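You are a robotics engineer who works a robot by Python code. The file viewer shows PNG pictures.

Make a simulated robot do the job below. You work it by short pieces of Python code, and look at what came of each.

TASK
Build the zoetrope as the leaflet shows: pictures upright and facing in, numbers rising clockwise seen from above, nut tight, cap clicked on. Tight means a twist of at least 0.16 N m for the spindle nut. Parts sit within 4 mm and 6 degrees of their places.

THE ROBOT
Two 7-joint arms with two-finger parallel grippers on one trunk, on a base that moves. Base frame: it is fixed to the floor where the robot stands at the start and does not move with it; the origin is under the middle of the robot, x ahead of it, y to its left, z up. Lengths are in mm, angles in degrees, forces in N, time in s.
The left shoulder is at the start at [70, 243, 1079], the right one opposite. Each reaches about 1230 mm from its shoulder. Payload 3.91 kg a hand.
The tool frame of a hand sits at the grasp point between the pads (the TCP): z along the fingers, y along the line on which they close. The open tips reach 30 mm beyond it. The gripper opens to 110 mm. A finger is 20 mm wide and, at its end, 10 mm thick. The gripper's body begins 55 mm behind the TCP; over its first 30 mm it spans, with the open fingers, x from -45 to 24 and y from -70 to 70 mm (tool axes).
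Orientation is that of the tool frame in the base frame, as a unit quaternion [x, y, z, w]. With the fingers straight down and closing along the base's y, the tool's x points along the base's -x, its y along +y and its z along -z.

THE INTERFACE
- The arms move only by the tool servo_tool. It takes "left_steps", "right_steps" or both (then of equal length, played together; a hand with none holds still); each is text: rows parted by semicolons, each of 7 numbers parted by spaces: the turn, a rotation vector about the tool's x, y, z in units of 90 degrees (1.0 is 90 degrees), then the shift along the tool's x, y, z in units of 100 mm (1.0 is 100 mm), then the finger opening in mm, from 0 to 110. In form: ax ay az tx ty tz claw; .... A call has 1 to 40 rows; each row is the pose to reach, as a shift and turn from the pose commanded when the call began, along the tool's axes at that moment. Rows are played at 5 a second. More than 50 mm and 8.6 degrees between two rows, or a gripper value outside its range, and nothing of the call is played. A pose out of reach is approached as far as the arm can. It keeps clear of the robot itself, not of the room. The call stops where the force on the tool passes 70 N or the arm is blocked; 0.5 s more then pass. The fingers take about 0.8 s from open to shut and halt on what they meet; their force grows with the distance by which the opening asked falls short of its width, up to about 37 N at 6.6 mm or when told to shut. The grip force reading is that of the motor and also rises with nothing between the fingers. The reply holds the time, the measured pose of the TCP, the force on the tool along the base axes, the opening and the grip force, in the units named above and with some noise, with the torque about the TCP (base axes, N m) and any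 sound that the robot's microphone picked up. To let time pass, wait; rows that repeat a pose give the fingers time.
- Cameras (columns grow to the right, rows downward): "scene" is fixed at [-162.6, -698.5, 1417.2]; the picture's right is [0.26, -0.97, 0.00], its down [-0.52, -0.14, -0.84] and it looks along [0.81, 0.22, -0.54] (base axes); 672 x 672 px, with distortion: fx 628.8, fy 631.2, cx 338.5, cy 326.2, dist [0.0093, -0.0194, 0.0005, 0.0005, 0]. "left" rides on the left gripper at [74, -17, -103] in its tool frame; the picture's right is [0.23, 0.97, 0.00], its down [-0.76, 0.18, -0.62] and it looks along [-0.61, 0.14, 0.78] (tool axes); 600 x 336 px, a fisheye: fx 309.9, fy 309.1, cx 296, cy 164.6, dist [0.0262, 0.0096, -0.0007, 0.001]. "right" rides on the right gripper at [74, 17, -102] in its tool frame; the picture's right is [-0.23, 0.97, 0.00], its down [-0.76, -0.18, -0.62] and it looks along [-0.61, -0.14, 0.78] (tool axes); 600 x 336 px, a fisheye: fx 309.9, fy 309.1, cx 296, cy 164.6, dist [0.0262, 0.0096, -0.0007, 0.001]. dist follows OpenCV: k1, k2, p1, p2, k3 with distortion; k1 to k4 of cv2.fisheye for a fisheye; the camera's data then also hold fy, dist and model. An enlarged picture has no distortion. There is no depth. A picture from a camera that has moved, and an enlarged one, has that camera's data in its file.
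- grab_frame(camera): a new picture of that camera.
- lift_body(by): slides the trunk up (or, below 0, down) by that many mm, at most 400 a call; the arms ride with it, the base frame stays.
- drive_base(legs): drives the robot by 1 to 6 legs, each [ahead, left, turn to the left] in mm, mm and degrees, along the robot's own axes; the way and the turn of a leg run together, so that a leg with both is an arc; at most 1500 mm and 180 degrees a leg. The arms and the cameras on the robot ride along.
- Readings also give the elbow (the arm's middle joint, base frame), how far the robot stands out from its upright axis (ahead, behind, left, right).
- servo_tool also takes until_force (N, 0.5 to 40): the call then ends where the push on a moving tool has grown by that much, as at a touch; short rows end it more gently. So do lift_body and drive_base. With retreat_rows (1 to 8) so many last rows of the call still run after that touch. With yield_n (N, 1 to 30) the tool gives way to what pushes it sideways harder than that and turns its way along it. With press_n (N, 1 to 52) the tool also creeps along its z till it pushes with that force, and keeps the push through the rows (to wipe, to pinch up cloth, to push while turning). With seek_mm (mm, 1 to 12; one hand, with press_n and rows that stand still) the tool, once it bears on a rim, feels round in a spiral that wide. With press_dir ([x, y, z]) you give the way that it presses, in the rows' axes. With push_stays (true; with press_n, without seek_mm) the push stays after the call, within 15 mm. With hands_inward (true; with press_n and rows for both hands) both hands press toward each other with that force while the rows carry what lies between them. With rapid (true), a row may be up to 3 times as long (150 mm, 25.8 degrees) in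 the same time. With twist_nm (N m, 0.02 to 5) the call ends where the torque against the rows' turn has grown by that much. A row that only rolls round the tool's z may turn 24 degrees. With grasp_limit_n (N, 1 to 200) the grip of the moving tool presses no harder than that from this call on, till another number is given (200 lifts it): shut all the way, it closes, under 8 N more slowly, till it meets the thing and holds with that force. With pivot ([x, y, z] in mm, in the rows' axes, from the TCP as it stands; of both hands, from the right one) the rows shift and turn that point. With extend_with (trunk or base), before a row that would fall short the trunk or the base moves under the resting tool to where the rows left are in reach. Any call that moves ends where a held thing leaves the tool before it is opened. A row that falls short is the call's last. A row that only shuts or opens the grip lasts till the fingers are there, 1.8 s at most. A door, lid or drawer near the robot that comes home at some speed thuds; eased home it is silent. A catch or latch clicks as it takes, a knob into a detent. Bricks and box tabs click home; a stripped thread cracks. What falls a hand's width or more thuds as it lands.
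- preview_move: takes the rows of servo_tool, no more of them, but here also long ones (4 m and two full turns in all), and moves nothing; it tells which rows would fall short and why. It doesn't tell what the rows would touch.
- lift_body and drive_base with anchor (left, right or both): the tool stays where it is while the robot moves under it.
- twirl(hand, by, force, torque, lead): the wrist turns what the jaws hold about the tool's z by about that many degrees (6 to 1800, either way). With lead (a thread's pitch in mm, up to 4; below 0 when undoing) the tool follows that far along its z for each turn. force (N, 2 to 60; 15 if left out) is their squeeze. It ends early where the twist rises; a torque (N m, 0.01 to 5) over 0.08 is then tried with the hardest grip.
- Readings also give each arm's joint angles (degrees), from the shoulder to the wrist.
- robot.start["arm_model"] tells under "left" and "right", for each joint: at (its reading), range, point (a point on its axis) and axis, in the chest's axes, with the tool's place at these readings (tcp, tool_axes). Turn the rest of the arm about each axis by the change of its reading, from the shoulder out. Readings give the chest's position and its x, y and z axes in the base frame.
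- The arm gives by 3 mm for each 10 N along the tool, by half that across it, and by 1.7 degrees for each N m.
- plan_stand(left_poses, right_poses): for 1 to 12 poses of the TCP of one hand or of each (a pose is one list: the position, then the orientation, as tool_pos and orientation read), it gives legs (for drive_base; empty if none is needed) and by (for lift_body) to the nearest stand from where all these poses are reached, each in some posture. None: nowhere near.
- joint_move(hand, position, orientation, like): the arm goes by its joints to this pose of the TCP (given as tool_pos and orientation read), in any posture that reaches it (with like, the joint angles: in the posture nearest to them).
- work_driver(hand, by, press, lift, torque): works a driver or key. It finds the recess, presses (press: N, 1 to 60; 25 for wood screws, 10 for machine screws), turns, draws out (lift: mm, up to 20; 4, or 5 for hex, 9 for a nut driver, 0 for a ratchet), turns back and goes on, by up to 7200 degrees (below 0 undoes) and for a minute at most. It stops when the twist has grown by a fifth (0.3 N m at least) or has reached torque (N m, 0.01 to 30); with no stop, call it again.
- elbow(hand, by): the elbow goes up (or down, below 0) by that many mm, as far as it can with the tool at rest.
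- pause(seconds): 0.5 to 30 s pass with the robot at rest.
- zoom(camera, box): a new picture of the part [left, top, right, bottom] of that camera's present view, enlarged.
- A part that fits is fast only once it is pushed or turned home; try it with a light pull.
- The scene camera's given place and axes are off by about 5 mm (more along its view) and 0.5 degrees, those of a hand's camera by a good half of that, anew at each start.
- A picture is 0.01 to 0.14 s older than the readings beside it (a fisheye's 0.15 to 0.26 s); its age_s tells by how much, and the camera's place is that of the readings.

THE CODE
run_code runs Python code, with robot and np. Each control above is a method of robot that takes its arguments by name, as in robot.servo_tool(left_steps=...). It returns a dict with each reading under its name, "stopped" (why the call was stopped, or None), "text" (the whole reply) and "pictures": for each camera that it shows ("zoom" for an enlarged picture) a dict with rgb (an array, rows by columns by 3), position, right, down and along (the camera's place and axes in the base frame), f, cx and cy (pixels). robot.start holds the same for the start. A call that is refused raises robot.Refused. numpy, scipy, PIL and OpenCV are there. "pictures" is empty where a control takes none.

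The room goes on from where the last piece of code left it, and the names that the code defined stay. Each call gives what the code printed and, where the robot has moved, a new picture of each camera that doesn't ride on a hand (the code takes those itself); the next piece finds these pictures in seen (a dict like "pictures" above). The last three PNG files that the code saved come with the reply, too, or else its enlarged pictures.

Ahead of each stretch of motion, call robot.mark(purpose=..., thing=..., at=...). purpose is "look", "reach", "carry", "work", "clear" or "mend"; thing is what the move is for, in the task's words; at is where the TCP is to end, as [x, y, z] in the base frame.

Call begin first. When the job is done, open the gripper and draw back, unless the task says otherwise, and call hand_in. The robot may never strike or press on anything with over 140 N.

Request:
begin()

```text
The code runs in /workdir/runs/start0.
time_s: 0.0
left_tool_pos: [746.3, -108.4, 1119.2]
left_orientation: [0.0, 1.0, 0.001, 0.0]
left_wrist_force: [-0.1, 0.2, 0.1]
left_torque: [0.0, -0.01, 0.01]
left_width: 110.0
left_grip_force: 0.1
left_joint angles: [96.2, 15.0, -72.3, 90.4, -83.9, 108.9, -102.7]
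left_elbow: [597.3, 347.5, 1149.8]
right_tool_pos: [468.4, -650.1, 1086.0]
right_orientation: [0.0, 1.0, 0.0, -0.001]
right_wrist_force: [-1.0, 0.9, -0.3]
right_torque: [-0.02, 0.0, -0.06]
right_width: 109.8
right_grip_force: 0.0
right_joint angles: [-61.6, 81.6, 89.4, 118.6, 99.9, -115.7, 22.5]
right_elbow: [31.1, -780.8, 1060.2]
trunk travel left (down, up): [-524.0, 416.0]
robot x, y, heading: [0.6, -0.4, -0.1]
stands out: [800.0, 270.0, 429.0, 864.0]
chest position: [7.8, -5.7, 1078.7]
chest axes: [[1.0, 0.0, -0.0076], [0.0, 1.0, 0.0047], [0.0076, -0.0047, 1.0]]
at 0 s; pictures: scene
```

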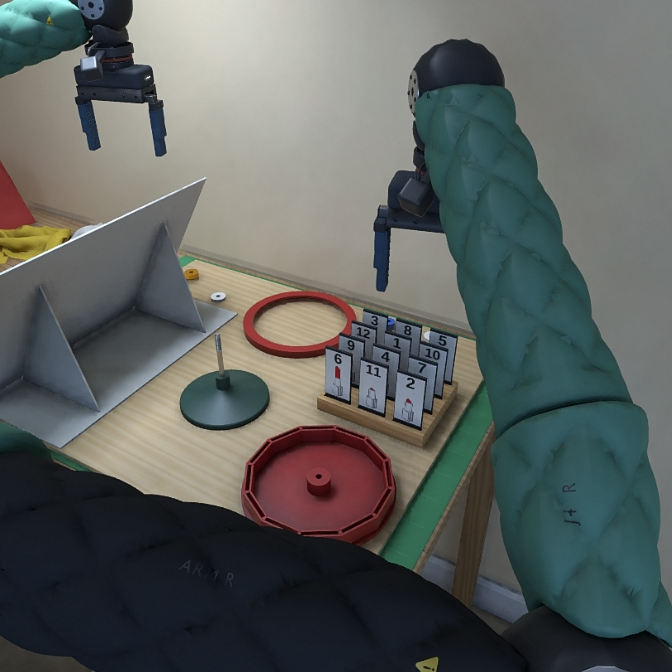

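```python
import numpy as np, cv2
from PIL import Image
print(robot.start.keys())
print(robot.start['arm_model'])
print({k:(v if k!='rgb' else v.shape) for k,v in robot.start['pictures']['scene'].items()})
def save(p,name,scale=1):
    im=Image.fromarray(p['rgb'])
    if scale!=1: im=im.resize((int(im.width*scale),int(im.height*scale)),Image.LANCZOS)
    im.save(name)
L=robot.grab_frame(camera='left'); R=robot.grab_frame(camera='right')
print(L['text'])
pl0=L['pictures']['left']; pr0=R['pictures']['right']
print({k:(v if k!='rgb' else v.shape) for k,v in pl0.items()})
save(pl0,'l0.png',2); save(pr0,'r0.png',2)
z=robot.zoom(camera='scene',box=[160,230,500,570])
save(z['pictures']['zoom'],'z0.png')
print({k:(v if k!='rgb' else v.shape) for k,v in z['pictures']['zoom'].items()})
```

```text
dict_keys(['stopped', 'text', 'time_s', 'left_tool_pos', 'left_orientation', 'left_wrist_force', 'left_torque', 'left_width', 'left_grip_force', 'left_joint angles', 'left_elbow', 'right_tool_pos', 'right_orientation', 'right_wrist_force', 'right_torque', 'right_width', 'right_grip_force', 'right_joint angles', 'right_elbow', 'trunk travel left (down, up)', 'robot x, y, heading', 'stands out', 'chest position', 'chest axes', 'pictures', 'arm_model'])
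{'left': {'at': [96.19, 15.04, -72.31, 90.38, -83.89, 108.87, -102.74], 'range': [[-66.0, 170.0], [-23.0, 147.0], [-147.0, 147.0], [2.0, 144.0], [-164.0, 164.0], [-115.0, 115.0], [-172.0, 172.0]], 'point': [[61.8, 160.9, 0.5], [61.8, 247.6, 0.0], [217.5, 289.7, 17.9], [588.5, 354.0, 72.1], [656.7, 216.5, 129.6], [726.0, -95.9, 242.9], [726.8, -96.4, 187.9]], 'axis': [[0.0, -1.0, 0.0047], [-0.1154, 0.0047, 0.9933], [-0.9593, -0.2599, -0.1102], [0.1882, -0.2978, -0.9359], [-0.204, 0.9203, -0.3339], [0.9753, 0.2206, 0.0122], [-0.0143, 0.0081, 0.9999]], 'slides': [False, False, False, False, False, False, False], 'tcp': [728.7, -97.5, 53.0], 'tool_axes': [[-0.9999, -0.0002, -0.0143], [-0.0001, 1.0, -0.0081], [0.0143, -0.0081, -0.9999]]}, 'right': {'at': [-61.57, 81.63, 89.39, 118.62, 99.86, -115.75, 22.48], 'range': [[-66.0, 170.0], [-23.0, 147.0], [-147.0, 147.0], [2.0, 144.0], [-164.0, 164.0], [-115.0, 115.0], [-172.0, 172.0]], 'point': [[61.8, -150.8, 1.9], [61.8, -237.4, 2.3], [41.1, -398.0, -8.3], [25.2, -777.9, -15.7], [168.5, -757.1, 61.2], [449.0, -639.0, 211.6], [449.7, -639.4, 156.6]], 'axis': [[0.0, -1.0, 0.0047], [-0.4827, 0.0041, 0.8758], [-0.1275, -0.9897, -0.0656], [-0.4734, 0.0026, 0.8808], [0.8262, 0.3481, 0.443], [0.3821, -0.924, 0.0136], [0.0141, -0.0089, -0.9999]], 'slides': [False, False, False, False, False, False, False], 'tcp': [451.6, -640.6, 21.6], 'tool_axes': [[-0.9999, 0.0001, -0.0141], [0.0002, 1.0, -0.0089], [0.0141, -0.0089, -0.9999]]}}
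{'position': array([-162.6, -698.5, 1417.2]), 'right': array([ 0.2566, -0.9665,  0.    ]), 'down': array([-0.5237, -0.139 , -0.8405]), 'along': array([ 0.8124,  0.2157, -0.5418]), 'f': 628.8, 'cx': 338.5, 'cy': 326.2, 'fy': 631.2, 'dist': array([ 0.0093, -0.0194,  0.0005,  0.0005,  0.    ]), 'model': 'radial', 'age_s': 0.05, 'rgb': (672, 672, 3)}
taken
{'position': array([ 670.9, -126.7, 1220.9]), 'right': array([-2.263e-01,  9.741e-01,  9.000e-04]), 'down': array([0.7623, 0.1765, 0.6227]), 'along': array([ 0.6065,  0.1416, -0.7825]), 'f': 309.9, 'cx': 296.0, 'cy': 164.6, 'fy': 309.1, 'dist': array([ 0.0262,  0.0096, -0.0007,  0.001 ]), 'model': 'fisheye', 'age_s': 0.235, 'rgb': (336, 600, 3)}
{'position': array([-162.6, -698.5, 1417.2]), 'right': array([ 0.2566, -0.9665,  0.    ]), 'down': array([-0.5237, -0.139 , -0.8405]), 'along': array([ 0.8124,  0.2157, -0.5418]), 'f': 1243.6, 'cx': 352.9, 'cy': 190.9, 'age_s': 0.05, 'rgb': (672, 672, 3)}
at 0 s; pictures: l0.png, r0.png, z0.png
```

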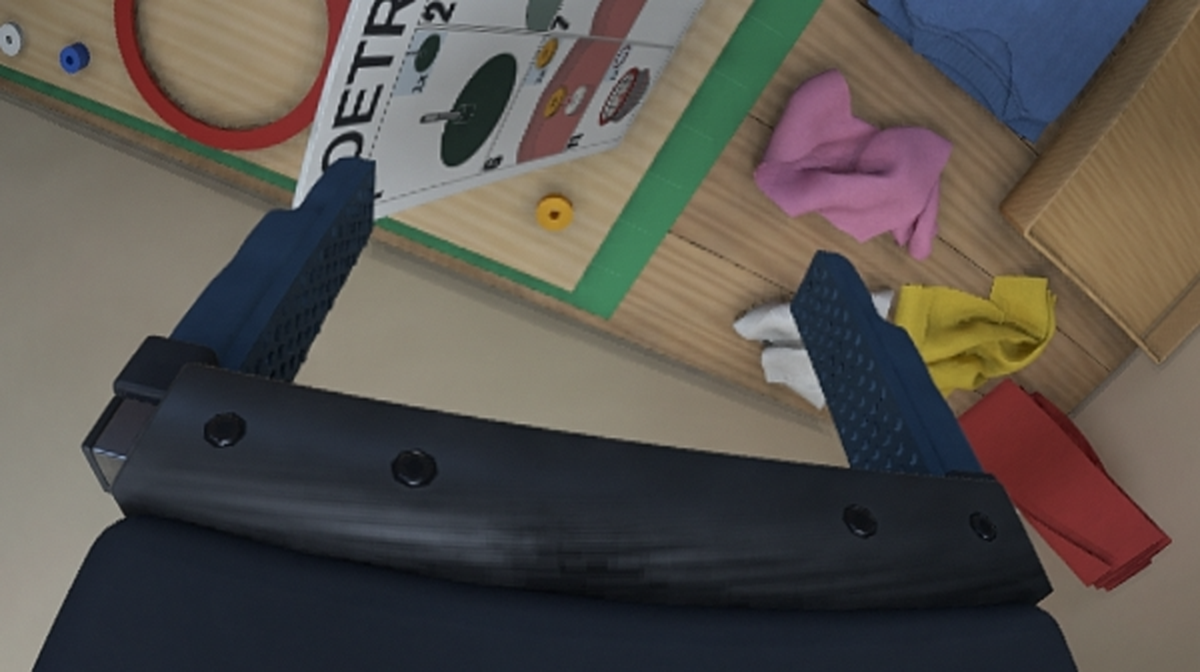

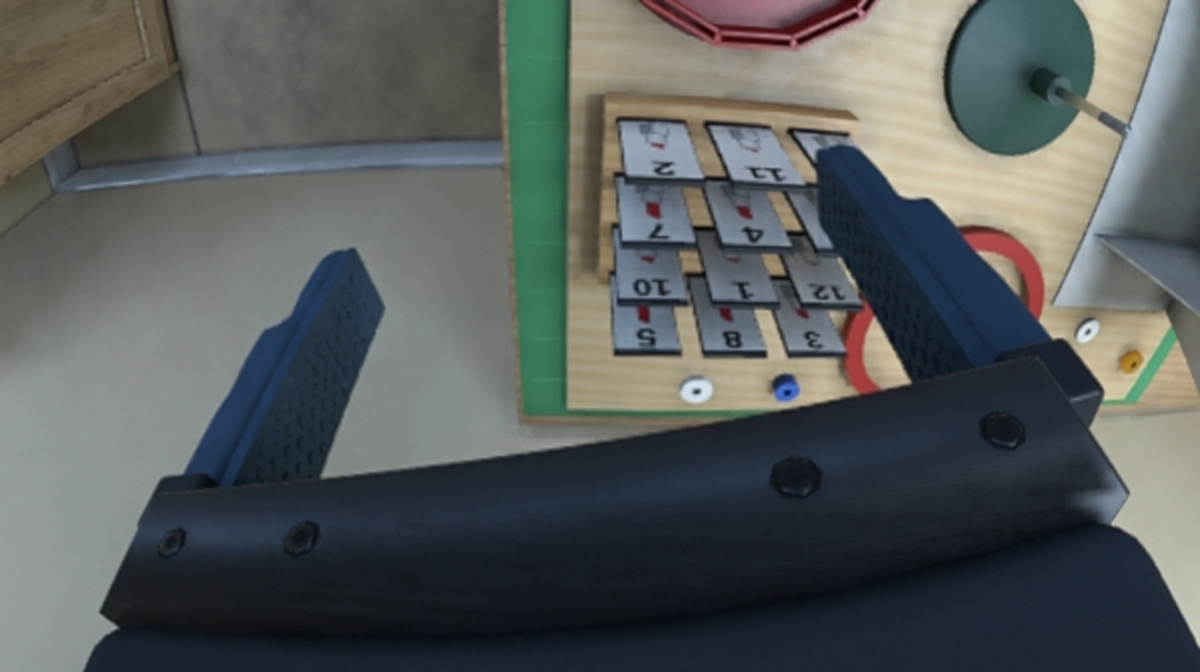

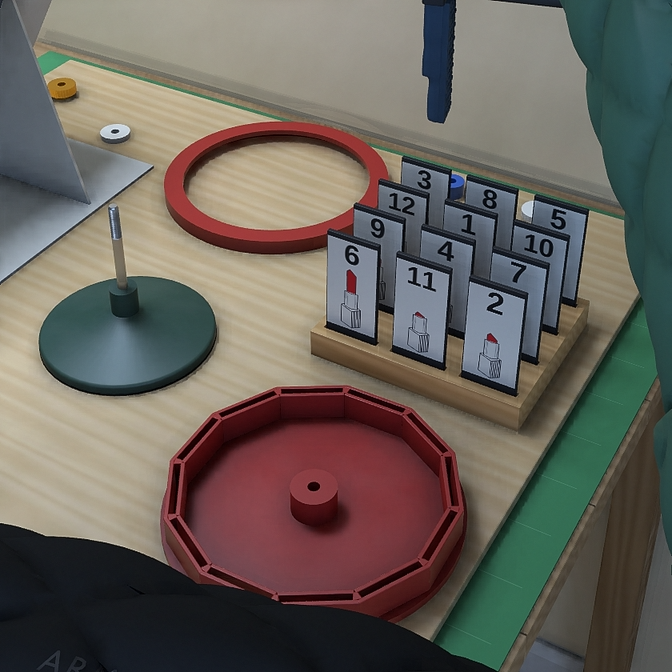

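```python
from scipy.spatial.transform import Rotation as Rot
def ray(p,u,v):
    f=p['f']; fy=p.get('fy',f)
    K=np.array([[f,0,p['cx']],[0,fy,p['cy']],[0,0,1.]])
    pt=np.array([[[u,v]]],float)
    m=p.get('model')
    if m=='fisheye':
        x,y=cv2.fisheye.undistortPoints(pt,K,np.array(p['dist'],float))[0,0]
    elif m=='radial':
        x,y=cv2.undistortPoints(pt,K,np.array(p['dist'],float))[0,0]
    else:
        x,y=(u-p['cx'])/f,(v-p['cy'])/fy
    d=x*np.array(p['right'])+y*np.array(p['down'])+np.array(p['along'])
    return np.array(p['position'],float), d/np.linalg.norm(d)
def proj(p,P):
    P=np.atleast_2d(np.array(P,float))-p['position']
    c=np.stack([P@p['right'],P@p['down'],P@p['along']],1)
    f=p['f']; fy=p.get('fy',f)
    K=np.array([[f,0,p['cx']],[0,fy,p['cy']],[0,0,1.]])
    m=p.get('model')
    if m=='fisheye':
        r=np.hypot(c[:,0],c[:,1]); th=np.arctan2(r,c[:,2]); k=p['dist']
        td=th*(1+k[0]*th**2+k[1]*th**4+k[2]*th**6+k[3]*th**8)
        s=td/np.maximum(r,1e-9)
        return np.stack([c[:,0]*s*f+p['cx'],c[:,1]*s*fy+p['cy']],1)
    elif m=='radial':
        return cv2.projectPoints(c,np.zeros(3),np.zeros(3),K,np.array(p['dist'],float))[0][:,0]
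    return np.stack([c[:,0]/c[:,2]*f+p['cx'],c[:,1]/c[:,2]*fy+p['cy']],1)
def onz(p,u,v,z):
    o,d=ray(p,u,v); return o+d*(z-o[2])/d[2]
def tri(*obs):
    A=np.zeros((3,3));b=np.zeros(3);rs=[]
    for p,u,v in obs:
        o,d=ray(p,u,v); M=np.eye(3)-np.outer(d,d); A+=M;b+=M@o; rs.append((o,M))
    X=np.linalg.solve(A,b)
    return X.round(1),[round(float(np.linalg.norm(M@(X-o))),1) for o,M in rs]
np.set_printoptions(precision=2,suppress=True,linewidth=160)
ps0=robot.start['pictures']['scene']; pz0=z['pictures']['zoom']
print('nut',tri((pz0,62,83),(pl0,277,106.5),(pr0,566,181)))
print('washer1',tri((pz0,115,131),(pr0,544,165)))
print('cap',tri((pz0,454,181),(pl0,37,29),(pr0,393,195)))
print('washer2',tri((pl0,4.5,19.5),(pr0,348.5,195)))
print('spindle top',tri((pz0,113,206),(pr0,565,65)))
print('board corner',tri((pz0,72,59),(pl0,286.5,145.5)))
print('easel top corner', tri((ps0,206,178),(pl0,146,113)))
zs=[]
for i,b in enumerate([[170,250,260,340],[350,290,470,410],[160,320,280,440]]):
    zz=robot.zoom(camera='scene',box=b)['pictures']['zoom']; zs.append(zz); save(zz,f'z{i}.png')
```

```text
nut (array([ 898. , -101.7,  789.2]), [8.0, 2.3, 6.6])
washer1 (array([ 847. , -179. ,  770.4]), [5.1, 5.1])
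cap (array([ 824. , -539.4,  783.3]), [4.9, 1.0, 5.1])
washer2 (array([ 810.1, -628.2,  773.9]), [1.0, 1.0])
spindle top (array([ 545.1, -325.7,  897.5]), [3.6, 3.6])
board corner (array([970.5, -72.2, 784.9]), [1.4, 1.4])
easel top corner (array([ 789.3, -208.5, 1043.4]), [2.2, 2.2])
at 0 s; pictures: z0.png, z1.png, z2.png
```

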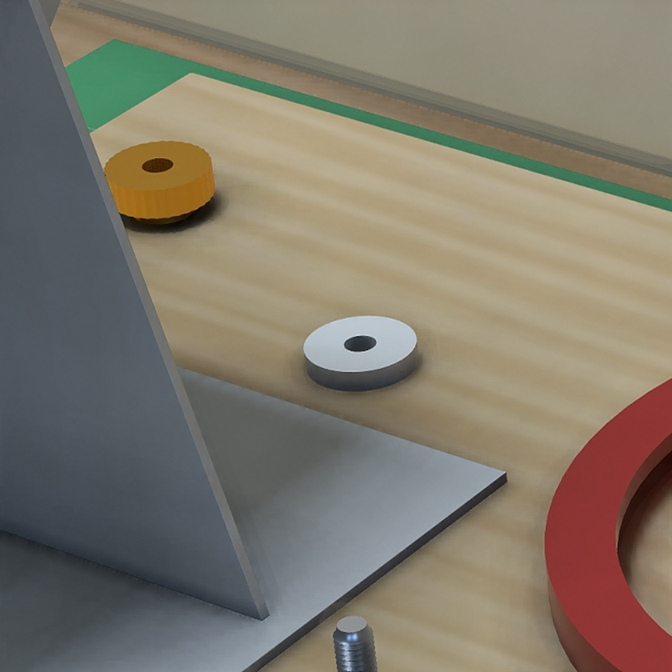

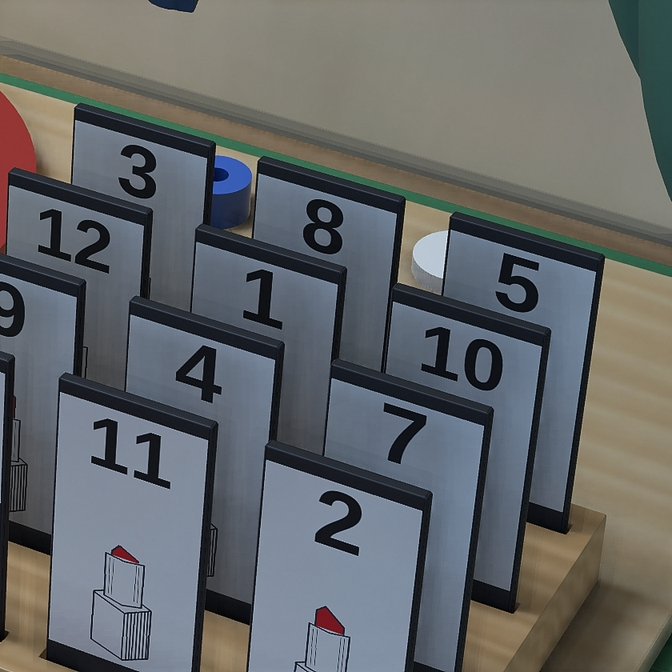

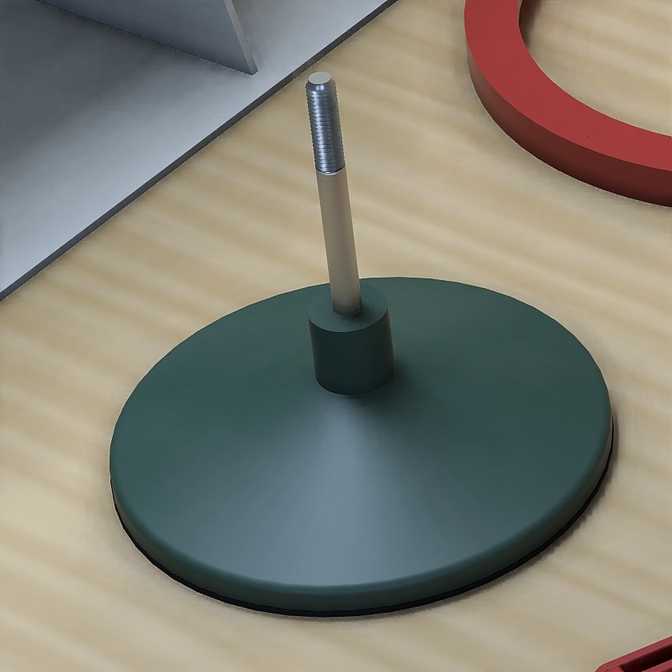

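```python
a=robot.zoom(camera='left',box=[150,0,370,130])['pictures']['zoom']; save(a,'z0.png'); print(a['rgb'].shape, a['f'], a['along'])
b=robot.zoom(camera='right',box=[280,20,460,220])['pictures']['zoom']; save(b,'z1.png'); print(b['rgb'].shape,b['f'],b['along'])
c=robot.zoom(camera='scene',box=[0,160,300,460])['pictures']['zoom']; save(c,'z2.png')
for (u,v) in [(237,314),(62,446),(206,178)]:
    print(onz(ps0,u,v,780))
print(onz(ps0,0,272,1043),onz(ps0,206,178,1043))
```

```text
(600, 600, 3) 727.1 [ 0.61  0.14 -0.78]
(600, 600, 3) 798.4 [ 0.61 -0.14 -0.78]
[ 784.46 -244.55  780.  ]
[ 383.07 -140.37  780.  ]
[1467.58  137.57  780.  ]
[ 410.66 -102.48 1043.  ] [ 794.73 -207.51 1043.  ]
at 0 s; pictures: z0.png, z1.png, z2.png
```

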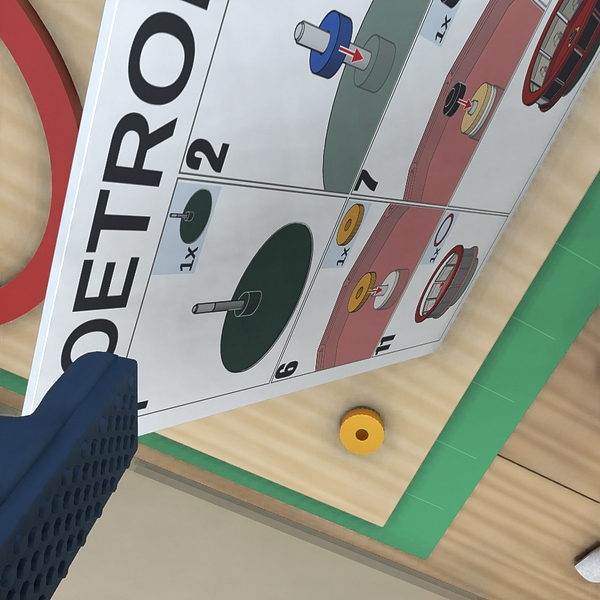

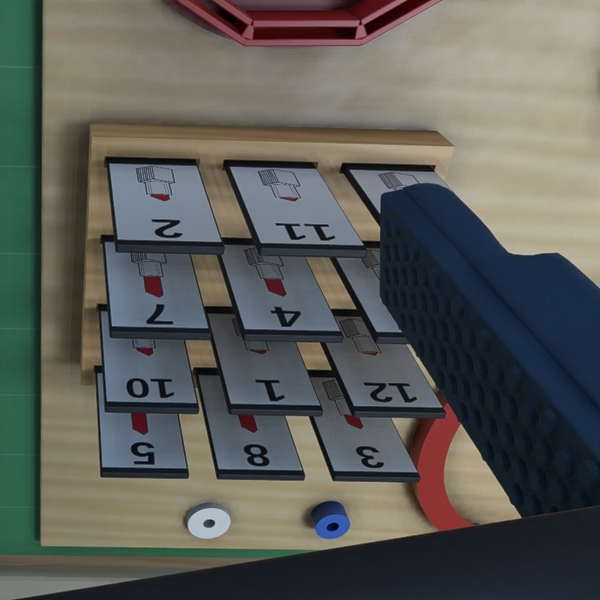

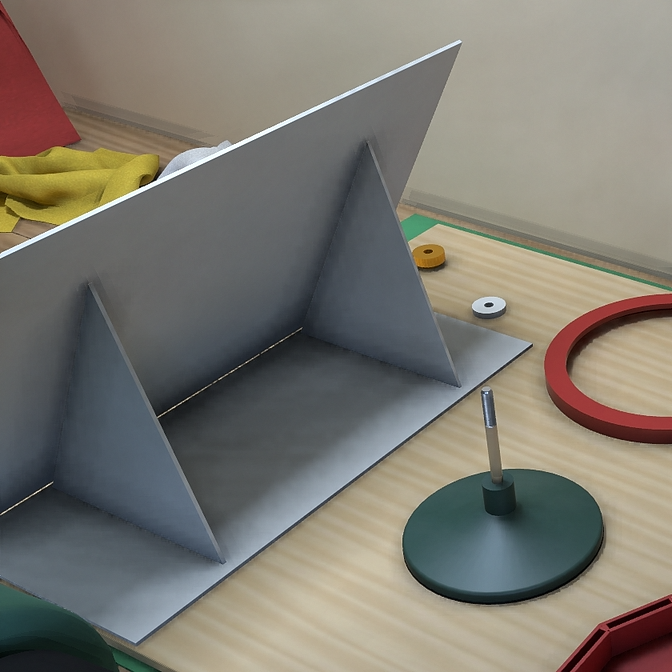

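```python
from scipy.spatial.transform import Slerp
from scipy.optimize import minimize
last=robot.start
CMD={h:[np.array(last[h+'_tool_pos'],float),Rot.from_quat(last[h+'_orientation'])] for h in('left','right')}
def meas(h,r=None):
    r=r or last
    return np.array(r[h+'_tool_pos'],float),Rot.from_quat(r[h+'_orientation'])
def down(yaw):
    # fingers down; yaw 0 = start orientation, yaw about base z
    return Rot.from_euler('z',yaw,degrees=True)*Rot.from_quat([0,1,0,0])
def campose(p0,h,P,Rr,r0=robot.start):
    P0,R0=meas(h,r0); D=Rr*R0.inv(); q=dict(p0)
    q['position']=P+D.apply(p0['position']-P0)
    for k in('right','down','along'): q[k]=D.apply(p0[k])
    return q
# leaflet corners
c_tl=np.array([792,-208,1043.]); e=np.array([-0.965,0.263,0]); n=np.array([0.263,0.965,0])
c_bl=onz(a,441,352,780); print(c_bl)
corn=np.array([c_tl,c_tl+415*e,c_bl+415*e,c_bl])
nn=np.cross(e,c_bl-c_tl); nn/=np.linalg.norm(nn); nn*=np.sign(nn[2]); print(nn)
mask=np.full((336,600),255,np.uint8)
cv2.fillPoly(mask,[np.array([[0,336],[40,210],[60,165],[130,105],[170,76],[190,78],[188,115],[150,190],[425,232],[394,150],[410,122],[430,125],[495,235],[530,300],[560,336]])],0)
mask[[0,-1],:]=0; mask[:,[0,-1]]=0
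dt=cv2.distanceTransform(mask,cv2.DIST_L2,3)
pts=np.array([corn[0]*(1-s)*(1-t)+corn[1]*s*(1-t)+corn[2]*s*t+corn[3]*(1-s)*t for s in np.linspace(0,1,7) for t in np.linspace(0.15,1,5)])
rng=np.random.default_rng(0); best=[]
P0,R0=CMD['left']
for i in range(40000):
    P=np.array([rng.uniform(350,750),rng.uniform(-50,250),rng.uniform(1080,1300)])
    Rr=Rot.from_rotvec([rng.uniform(-45,10),rng.uniform(-20,30),0],degrees=True)*down(rng.uniform(-70,10))
    q=campose(pl0,'left',P,Rr); uv=proj(q,pts)
    if uv[:,0].min()<3 or uv[:,0].max()>596 or uv[:,1].min()<3 or uv[:,1].max()>332: continue
    if dt[uv[:,1].astype(int),uv[:,0].astype(int)].min()<5: continue
    v=q['position']-pts; ang=np.degrees(np.arccos((v@nn)/np.linalg.norm(v,axis=1))).max()
    if ang>55: continue
    best.append((np.linalg.norm(P-P0)/50+np.degrees((Rr*R0.inv()).magnitude())/8.6,ang,P,Rr))
best.sort(key=lambda t:t[0])
for b_ in best[:8]: print(round(b_[0],1),round(b_[1]),b_[2],(b_[3]*R0.inv()).as_rotvec(degrees=True))
def rows_from(h,poses,grips):
    P0,R0=CMD[h]; out=[]
    for (P,Rr),g in zip(poses,grips):
        rv=(R0.inv()*Rr).as_rotvec(degrees=True)/90; t=R0.inv().apply(P-P0)/100
        out.append(' '.join(f'{x:.5f}' for x in [*rv,*t])+f' {g:.1f}')
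    return '; '.join(out)
r=robot.preview_move(left_steps=rows_from('left',[(best[0][2],best[0][3])],[110])); print(r)
```

```text
[837.62 -65.03 780.  ]
[0.23 0.84 0.5 ]
14.7 55 [ 435.15  217.49 1274.95] [-41.7    0.95 -15.23]
14.8 54 [ 428.72  239.55 1275.69] [-41.12   9.9   -1.79]
{'stopped': None, 'text': 'every row is in reach', 'every row is in reach': '', 'pictures': {}}
at 0 s; pictures: scene
```

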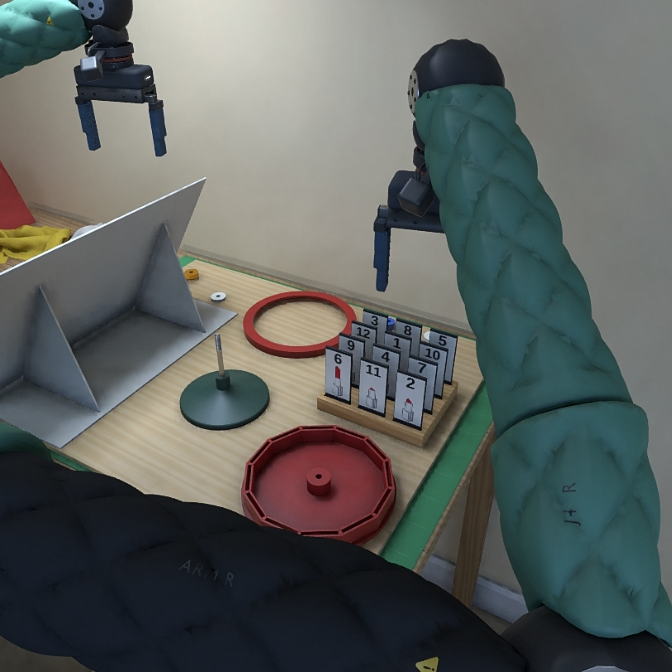

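```python
AM=robot.start['arm_model']
def fk(h,q,r=None,dz=0):
    r=r or last; m=AM[h]
    Rm=np.eye(3); t=np.zeros(3); pts_=[]
    for i in range(7):
        p=np.array(m['point'][i]); ax=np.array(m['axis'][i]); ax=ax/np.linalg.norm(ax)
        pts_.append(Rm@p+t)
        Ri=Rot.from_rotvec(ax*np.radians(q[i]-m['at'][i])).as_matrix()
        t=t+Rm@(p-Ri@p); Rm=Rm@Ri
    tcp=Rm@np.array(m['tcp'])+t; ax=Rm@np.array(m['tool_axes']).T
    C=np.array(r['chest axes']).T; c=np.array(r['chest position'])+[0,0,dz]
    return C@tcp+c, Rot.from_matrix(C@ax), np.array([C@p+c for p in pts_])
for h in('left','right'):
    P,Rr,js=fk(h,last[h+'_joint angles']); print(P,Rr.as_quat()); print(js)
from scipy.optimize import least_squares
def ik(h,P,Rr,q0,dz=0,w=0.02):
    rg=np.array(AM[h]['range']); q0=np.clip(np.array(q0,float),rg[:,0]+.1,rg[:,1]-.1)
    def f(q):
        p,r_,_=fk(h,q,dz=dz); return np.r_[p-P,(r_*Rr.inv()).as_rotvec(degrees=True)*5,w*(q-q0)]
    s=least_squares(f,q0,bounds=(rg[:,0],rg[:,1])); return s.x,np.linalg.norm(s.fun[:6])
pts=np.array([corn[0]*(1-s)*(1-t)+corn[1]*s*(1-t)+corn[2]*s*t+corn[3]*(1-s)*t for s in np.linspace(0.25,1,7) for t in np.linspace(0.15,1,5)])
best=[]
for i in range(40000):
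    P=np.array([rng.uniform(350,650),rng.uniform(-50,200),rng.uniform(1100,1280)])
    Rr=Rot.from_rotvec([rng.uniform(-45,0),rng.uniform(-10,35),0],degrees=True)*down(rng.uniform(-40,10))
    q=campose(pl0,'left',P,Rr); uv=proj(q,pts)
    if uv[:,0].min()<3 or uv[:,0].max()>596 or uv[:,1].min()<3 or uv[:,1].max()>332: continue
    if dt[uv[:,1].astype(int),uv[:,0].astype(int)].min()<5: continue
    v=q['position']-pts; ang=np.degrees(np.arccos((v@nn)/np.linalg.norm(v,axis=1))).max()
    if ang>60: continue
    best.append((np.linalg.norm(P-P0)/50+np.degrees((Rr*R0.inv()).magnitude())/8.6,ang,P,Rr))
best.sort(key=lambda t:t[0])
for b_ in best[:8]: print(round(b_[0],1),round(b_[1]),b_[2],(b_[3]*R0.inv()).as_rotvec(degrees=True), ik('left',b_[2],b_[3],last['left_joint angles']))
```

```text
[ 736.51 -103.86 1125.87] [ 0.  1. -0.  0.]
[[  69.6   155.2  1079.49]
 [  69.6   241.9  1079.39]
 [ 225.46  283.81 1096.34]
 [ 596.91  347.59 1148.1 ]
 [ 665.38  209.75 1204.46]
 [ 735.18 -103.25 1315.8 ]
 [ 735.59 -103.46 1260.79]]
[ 459.53 -646.55 1093.65] [ 0.  1. -0.  0.]
[[  69.61 -156.51 1079.42]
 [  69.62 -243.11 1079.41]
 [  48.76 -403.65 1068.19]
 [  32.62 -783.5  1059.04]
 [ 176.55 -763.21 1134.91]
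 [ 458.33 -646.09 1283.68]
 [ 458.63 -646.16 1228.67]]
10.3 59 [ 459.67  102.37 1270.16] [-18.54  11.54  -4.96] (array([ 99.32,  41.43, -52.48, 121.88, -45.37, 102.33, -88.31]), np.float64(0.004399700520995928))
11.0 55 [ 505.09  107.45 1273.66] [-25.39  16.68 -12.14] (array([ 93.42,  40.21, -49.19, 115.98, -43.84, 102.9 , -98.27]), np.float64(0.004152598760801045))
11.1 59 [ 445.39  108.02 1236.99] [-21.36   1.73 -19.52] (array([  93.68,   42.49,  -46.82,  128.44,  -52.76,  100.95, -101.51]), np.float64(0.004531949498997396))
11.2 58 [ 497.69   68.92 1262.74] [-33.99  16.49  -5.49] (array([ 89.47,  38.75, -46.51, 119.1 , -47.84,  93.14, -90.84]), np.float64(0.004639977863493737))
11.3 58 [ 446.98  126.02 1275.78] [-22.84  13.82  -2.38] (array([ 98.1 ,  45.44, -50.39, 123.18, -41.95,  99.41, -87.22]), np.float64(0.0048733964108252335))
11.4 59 [ 472.62   68.36 1257.86] [-35.16  10.82  -3.38] (array([ 89.86,  40.35, -45.24, 124.1 , -51.79,  90.04, -87.32]), np.float64(0.005020555448195983))
11.5 58 [ 432.53  131.84 1275.91] [-23.38   4.92  -8.84] (array([ 97.74,  45.96, -46.76, 126.58, -46.71,  99.75, -92.55]), np.float64(0.004849346230238103))
11.6 60 [ 446.38   88.58 1271.89] [-30.87   5.68  -7.67] (array([ 93.56,  41.76, -44.58, 126.11, -50.88,  93.74, -89.71]), np.float64(0.004924658503493402))
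at 0 s; pictures: none, as the robot has not moved
```

```python
def path(h,wps,v=42,w=7.8,g0=None,ease=True,blend=0):
    """wps: list of (P,R,grip). smooth path from the commanded pose"""
    P0,R0=CMD[h]; g0=GR[h] if g0 is None else g0
    Ps=[P0]+[np.array(x[0],float) for x in wps]; Rs=[R0]+[x[1] for x in wps]; Gs=[g0]+[x[2] for x in wps]
    vs=[(x[3] if len(x)>3 else v) for x in wps]
    d=[max(np.linalg.norm(Ps[i+1]-Ps[i])/vs[i],np.degrees((Rs[i+1]*Rs[i].inv()).magnitude())/w,1e-3) for i in range(len(wps))]
    S=np.r_[0,np.cumsum(d)]; T=S[-1]; sl=Slerp(S,Rot.concatenate(Rs)); Pa=np.array(Ps)
    def at(s): return np.array([np.interp(s,S,Pa[:,k]) for k in range(3)])
    ramp=min(1.5,T) if ease else 0
    N=int(np.ceil(T+ramp-1e-6)); N=max(N,1); tt=np.linspace(0,T+ramp,N+1)[1:]
    def sof(t):
        if ramp==0: return t
        if t<ramp: return t*t/(2*ramp)
        if t>T: return T-(T+ramp-t)**2/(2*ramp)
        return t-ramp/2
    poses=[];gs=[]
    for t in tt:
        s=min(max(sof(t),0),T)
        if blend>0:
            b=min(blend,s,T-s); P=np.mean([at(x) for x in np.linspace(s-b,s+b,9)],0)
        else: P=at(s)
        poses.append((P,sl(s))); gs.append(float(np.interp(s,S,Gs)))
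    return poses,gs
GR={'left':110.,'right':110.}
def show(r,h):
    P,Rr=meas(h,r)
    print(h,'t',r['time_s'],'pos',P,'err',P-CMD[h][0],'rot err',(Rr*CMD[h][1].inv()).as_rotvec(degrees=True),'F',r[h+'_wrist_force'],'T',r[h+'_torque'],'w',r[h+'_width'],'gf',r[h+'_grip_force'],'stop',r['stopped'])
def play(h,poses,gs,quiet=False,**kw):
    global last
    r=robot.servo_tool(**{h+'_steps':rows_from(h,poses,gs)},**kw); last=r
    CMD[h]=[np.array(poses[-1][0],float),poses[-1][1]]; GR[h]=gs[-1]
    if not quiet: show(r,h)
    return r
def go(h,wps,v=42,w=7.8,blend=0.8,hold=0,**kw):
    poses,gs=path(h,wps,v=v,w=w,blend=blend)
    poses+= [poses[-1]]*hold; gs+=[gs[-1]]*hold
    return play(h,poses,gs,**kw)
def grab(c): return robot.grab_frame(camera=c)['pictures'][c]
def zoom(c,box): return robot.zoom(camera=c,box=[int(round(x)) for x in box])['pictures']['zoom']
Pl=np.array([470,100,1255.]); Rl=Rot.from_rotvec([-24,10,-8],degrees=True)*CMD['left'][1]
robot.mark(purpose='look',thing='leaflet',at=Pl.tolist())
r=go('left',[(Pl,Rl,110)]); print(r['text'])
pl1=grab('left'); save(pl1,'l1.png',2)
uv=proj(pl1,corn); print(uv)
```

```text
left t 3.5 pos [ 467.7  102.  1259. ] err [-2.3  2.   4. ] rot err [-0.17 -0.02  0.05] F [-0.2, 0.2, 0.6] T [0.0, 0.01, 0.0] w 110.0 gf 0.0 stop None
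time_s: 3.5
left_tool_pos: [467.7, 102.0, 1259.0]
left_orientation: [0.069, 0.972, -0.208, -0.086]
left_wrist_force: [-0.2, 0.2, 0.6]
left_torque: [0.0, 0.01, 0.0]
left_width: 110.0
left_grip_force: 0.0
left_joint angles: [103.4, 46.6, -58.7, 123.7, -44.7, 93.5, -97.0]
left_elbow: [449.0, 616.3, 1186.8]
right_tool_pos: [468.1, -650.0, 1086.0]
right_orientation: [0.0, 1.0, 0.001, -0.001]
right_wrist_force: [-0.4, -1.0, 0.1]
right_torque: [-0.03, -0.02, -0.01]
right_width: 109.8
right_grip_force: 0.0
right_joint angles: [-61.6, 81.7, 89.3, 118.2, 99.9, -115.7, 22.2]
right_elbow: [33.5, -781.8, 1061.3]
left joints allow a turn about the tool's z of: [90.0, -310.0]
trunk travel left (down, up): [-524.0, 416.0]
robot x, y, heading: [0.6, -0.4, -0.1]
stands out: [571.0, 270.0, 704.0, 862.0]
chest position: [7.0, -2.9, 1077.9]
chest axes: [[1.0, 0.0001, -0.0059], [0.0, 1.0, 0.0025], [0.0059, -0.0025, 1.0]]
[[166.01 225.16]
 [218.86  -7.54]
 [366.81  40.64]
 [287.46 202.99]]
at 3 s; pictures: scene, l1.png
```

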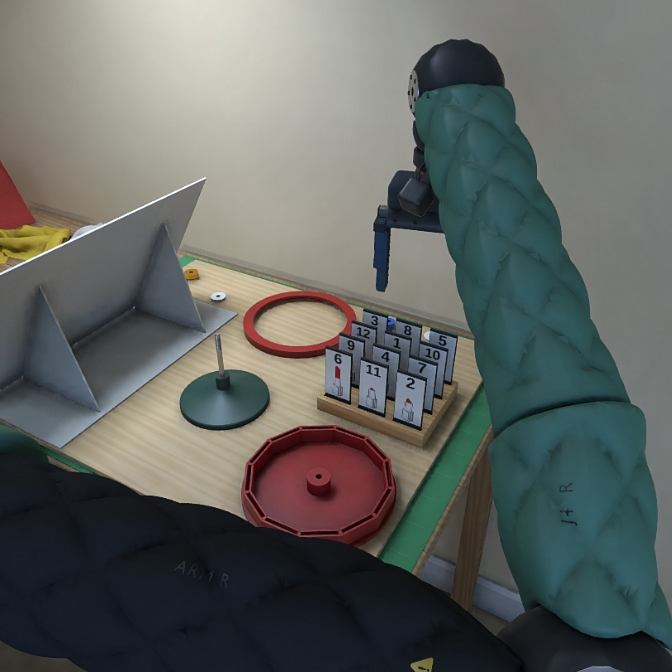

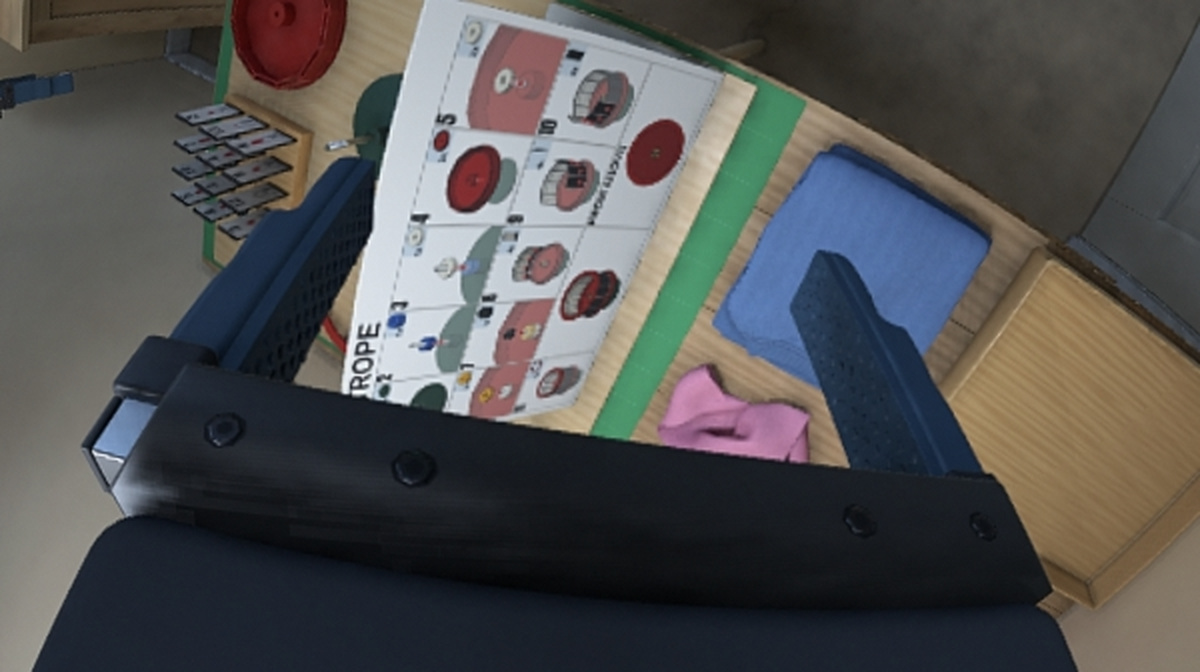

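```python
tiles=[]
for y in range(0,200,60):
    for x in range(170,360,60):
        tiles.append(zoom('left',[x,y,x+80,y+80]))
print(tiles[0]['f'],tiles[0]['rgb'].shape)
def rectify(tiles,O,ex,ey,W,H,s):
    xs,ys=np.meshgrid(np.arange(int(W*s))/s,np.arange(int(H*s))/s)
    P=O+xs.reshape(-1,1)*ex+ys.reshape(-1,1)*ey
    out=np.zeros((xs.size,3),np.uint8); bestd=np.zeros(xs.size)
    for t in tiles:
        uv=proj(t,P); h_,w_=t['rgb'].shape[:2]
        d=np.minimum(np.minimum(uv[:,0],w_-1-uv[:,0]),np.minimum(uv[:,1],h_-1-uv[:,1]))
        im=cv2.remap(t['rgb'],uv[:,0].reshape(xs.shape).astype(np.float32),uv[:,1].reshape(xs.shape).astype(np.float32),cv2.INTER_CUBIC).reshape(-1,3)
        m=d>bestd; out[m]=im[m]; bestd[m]=d[m]
    return out.reshape(*xs.shape,3)
ey=c_bl-c_tl; ey-=e*(ey@e); ey/=np.linalg.norm(ey)
img=rectify(tiles,c_tl-10*e-10*ey,e,ey,450,330,4)
Image.fromarray(img).save('leaf.png')
Image.fromarray(img[100:750,600:]).resize((1800,975),Image.LANCZOS).save('leafA.png')
Image.fromarray(img[550:,600:]).resize((1800,1155),Image.LANCZOS).save('leafB.png')
```

```text
1783.5 (600, 600, 3)
at 3 s; pictures: leaf.png, leafA.png, leafB.png
```

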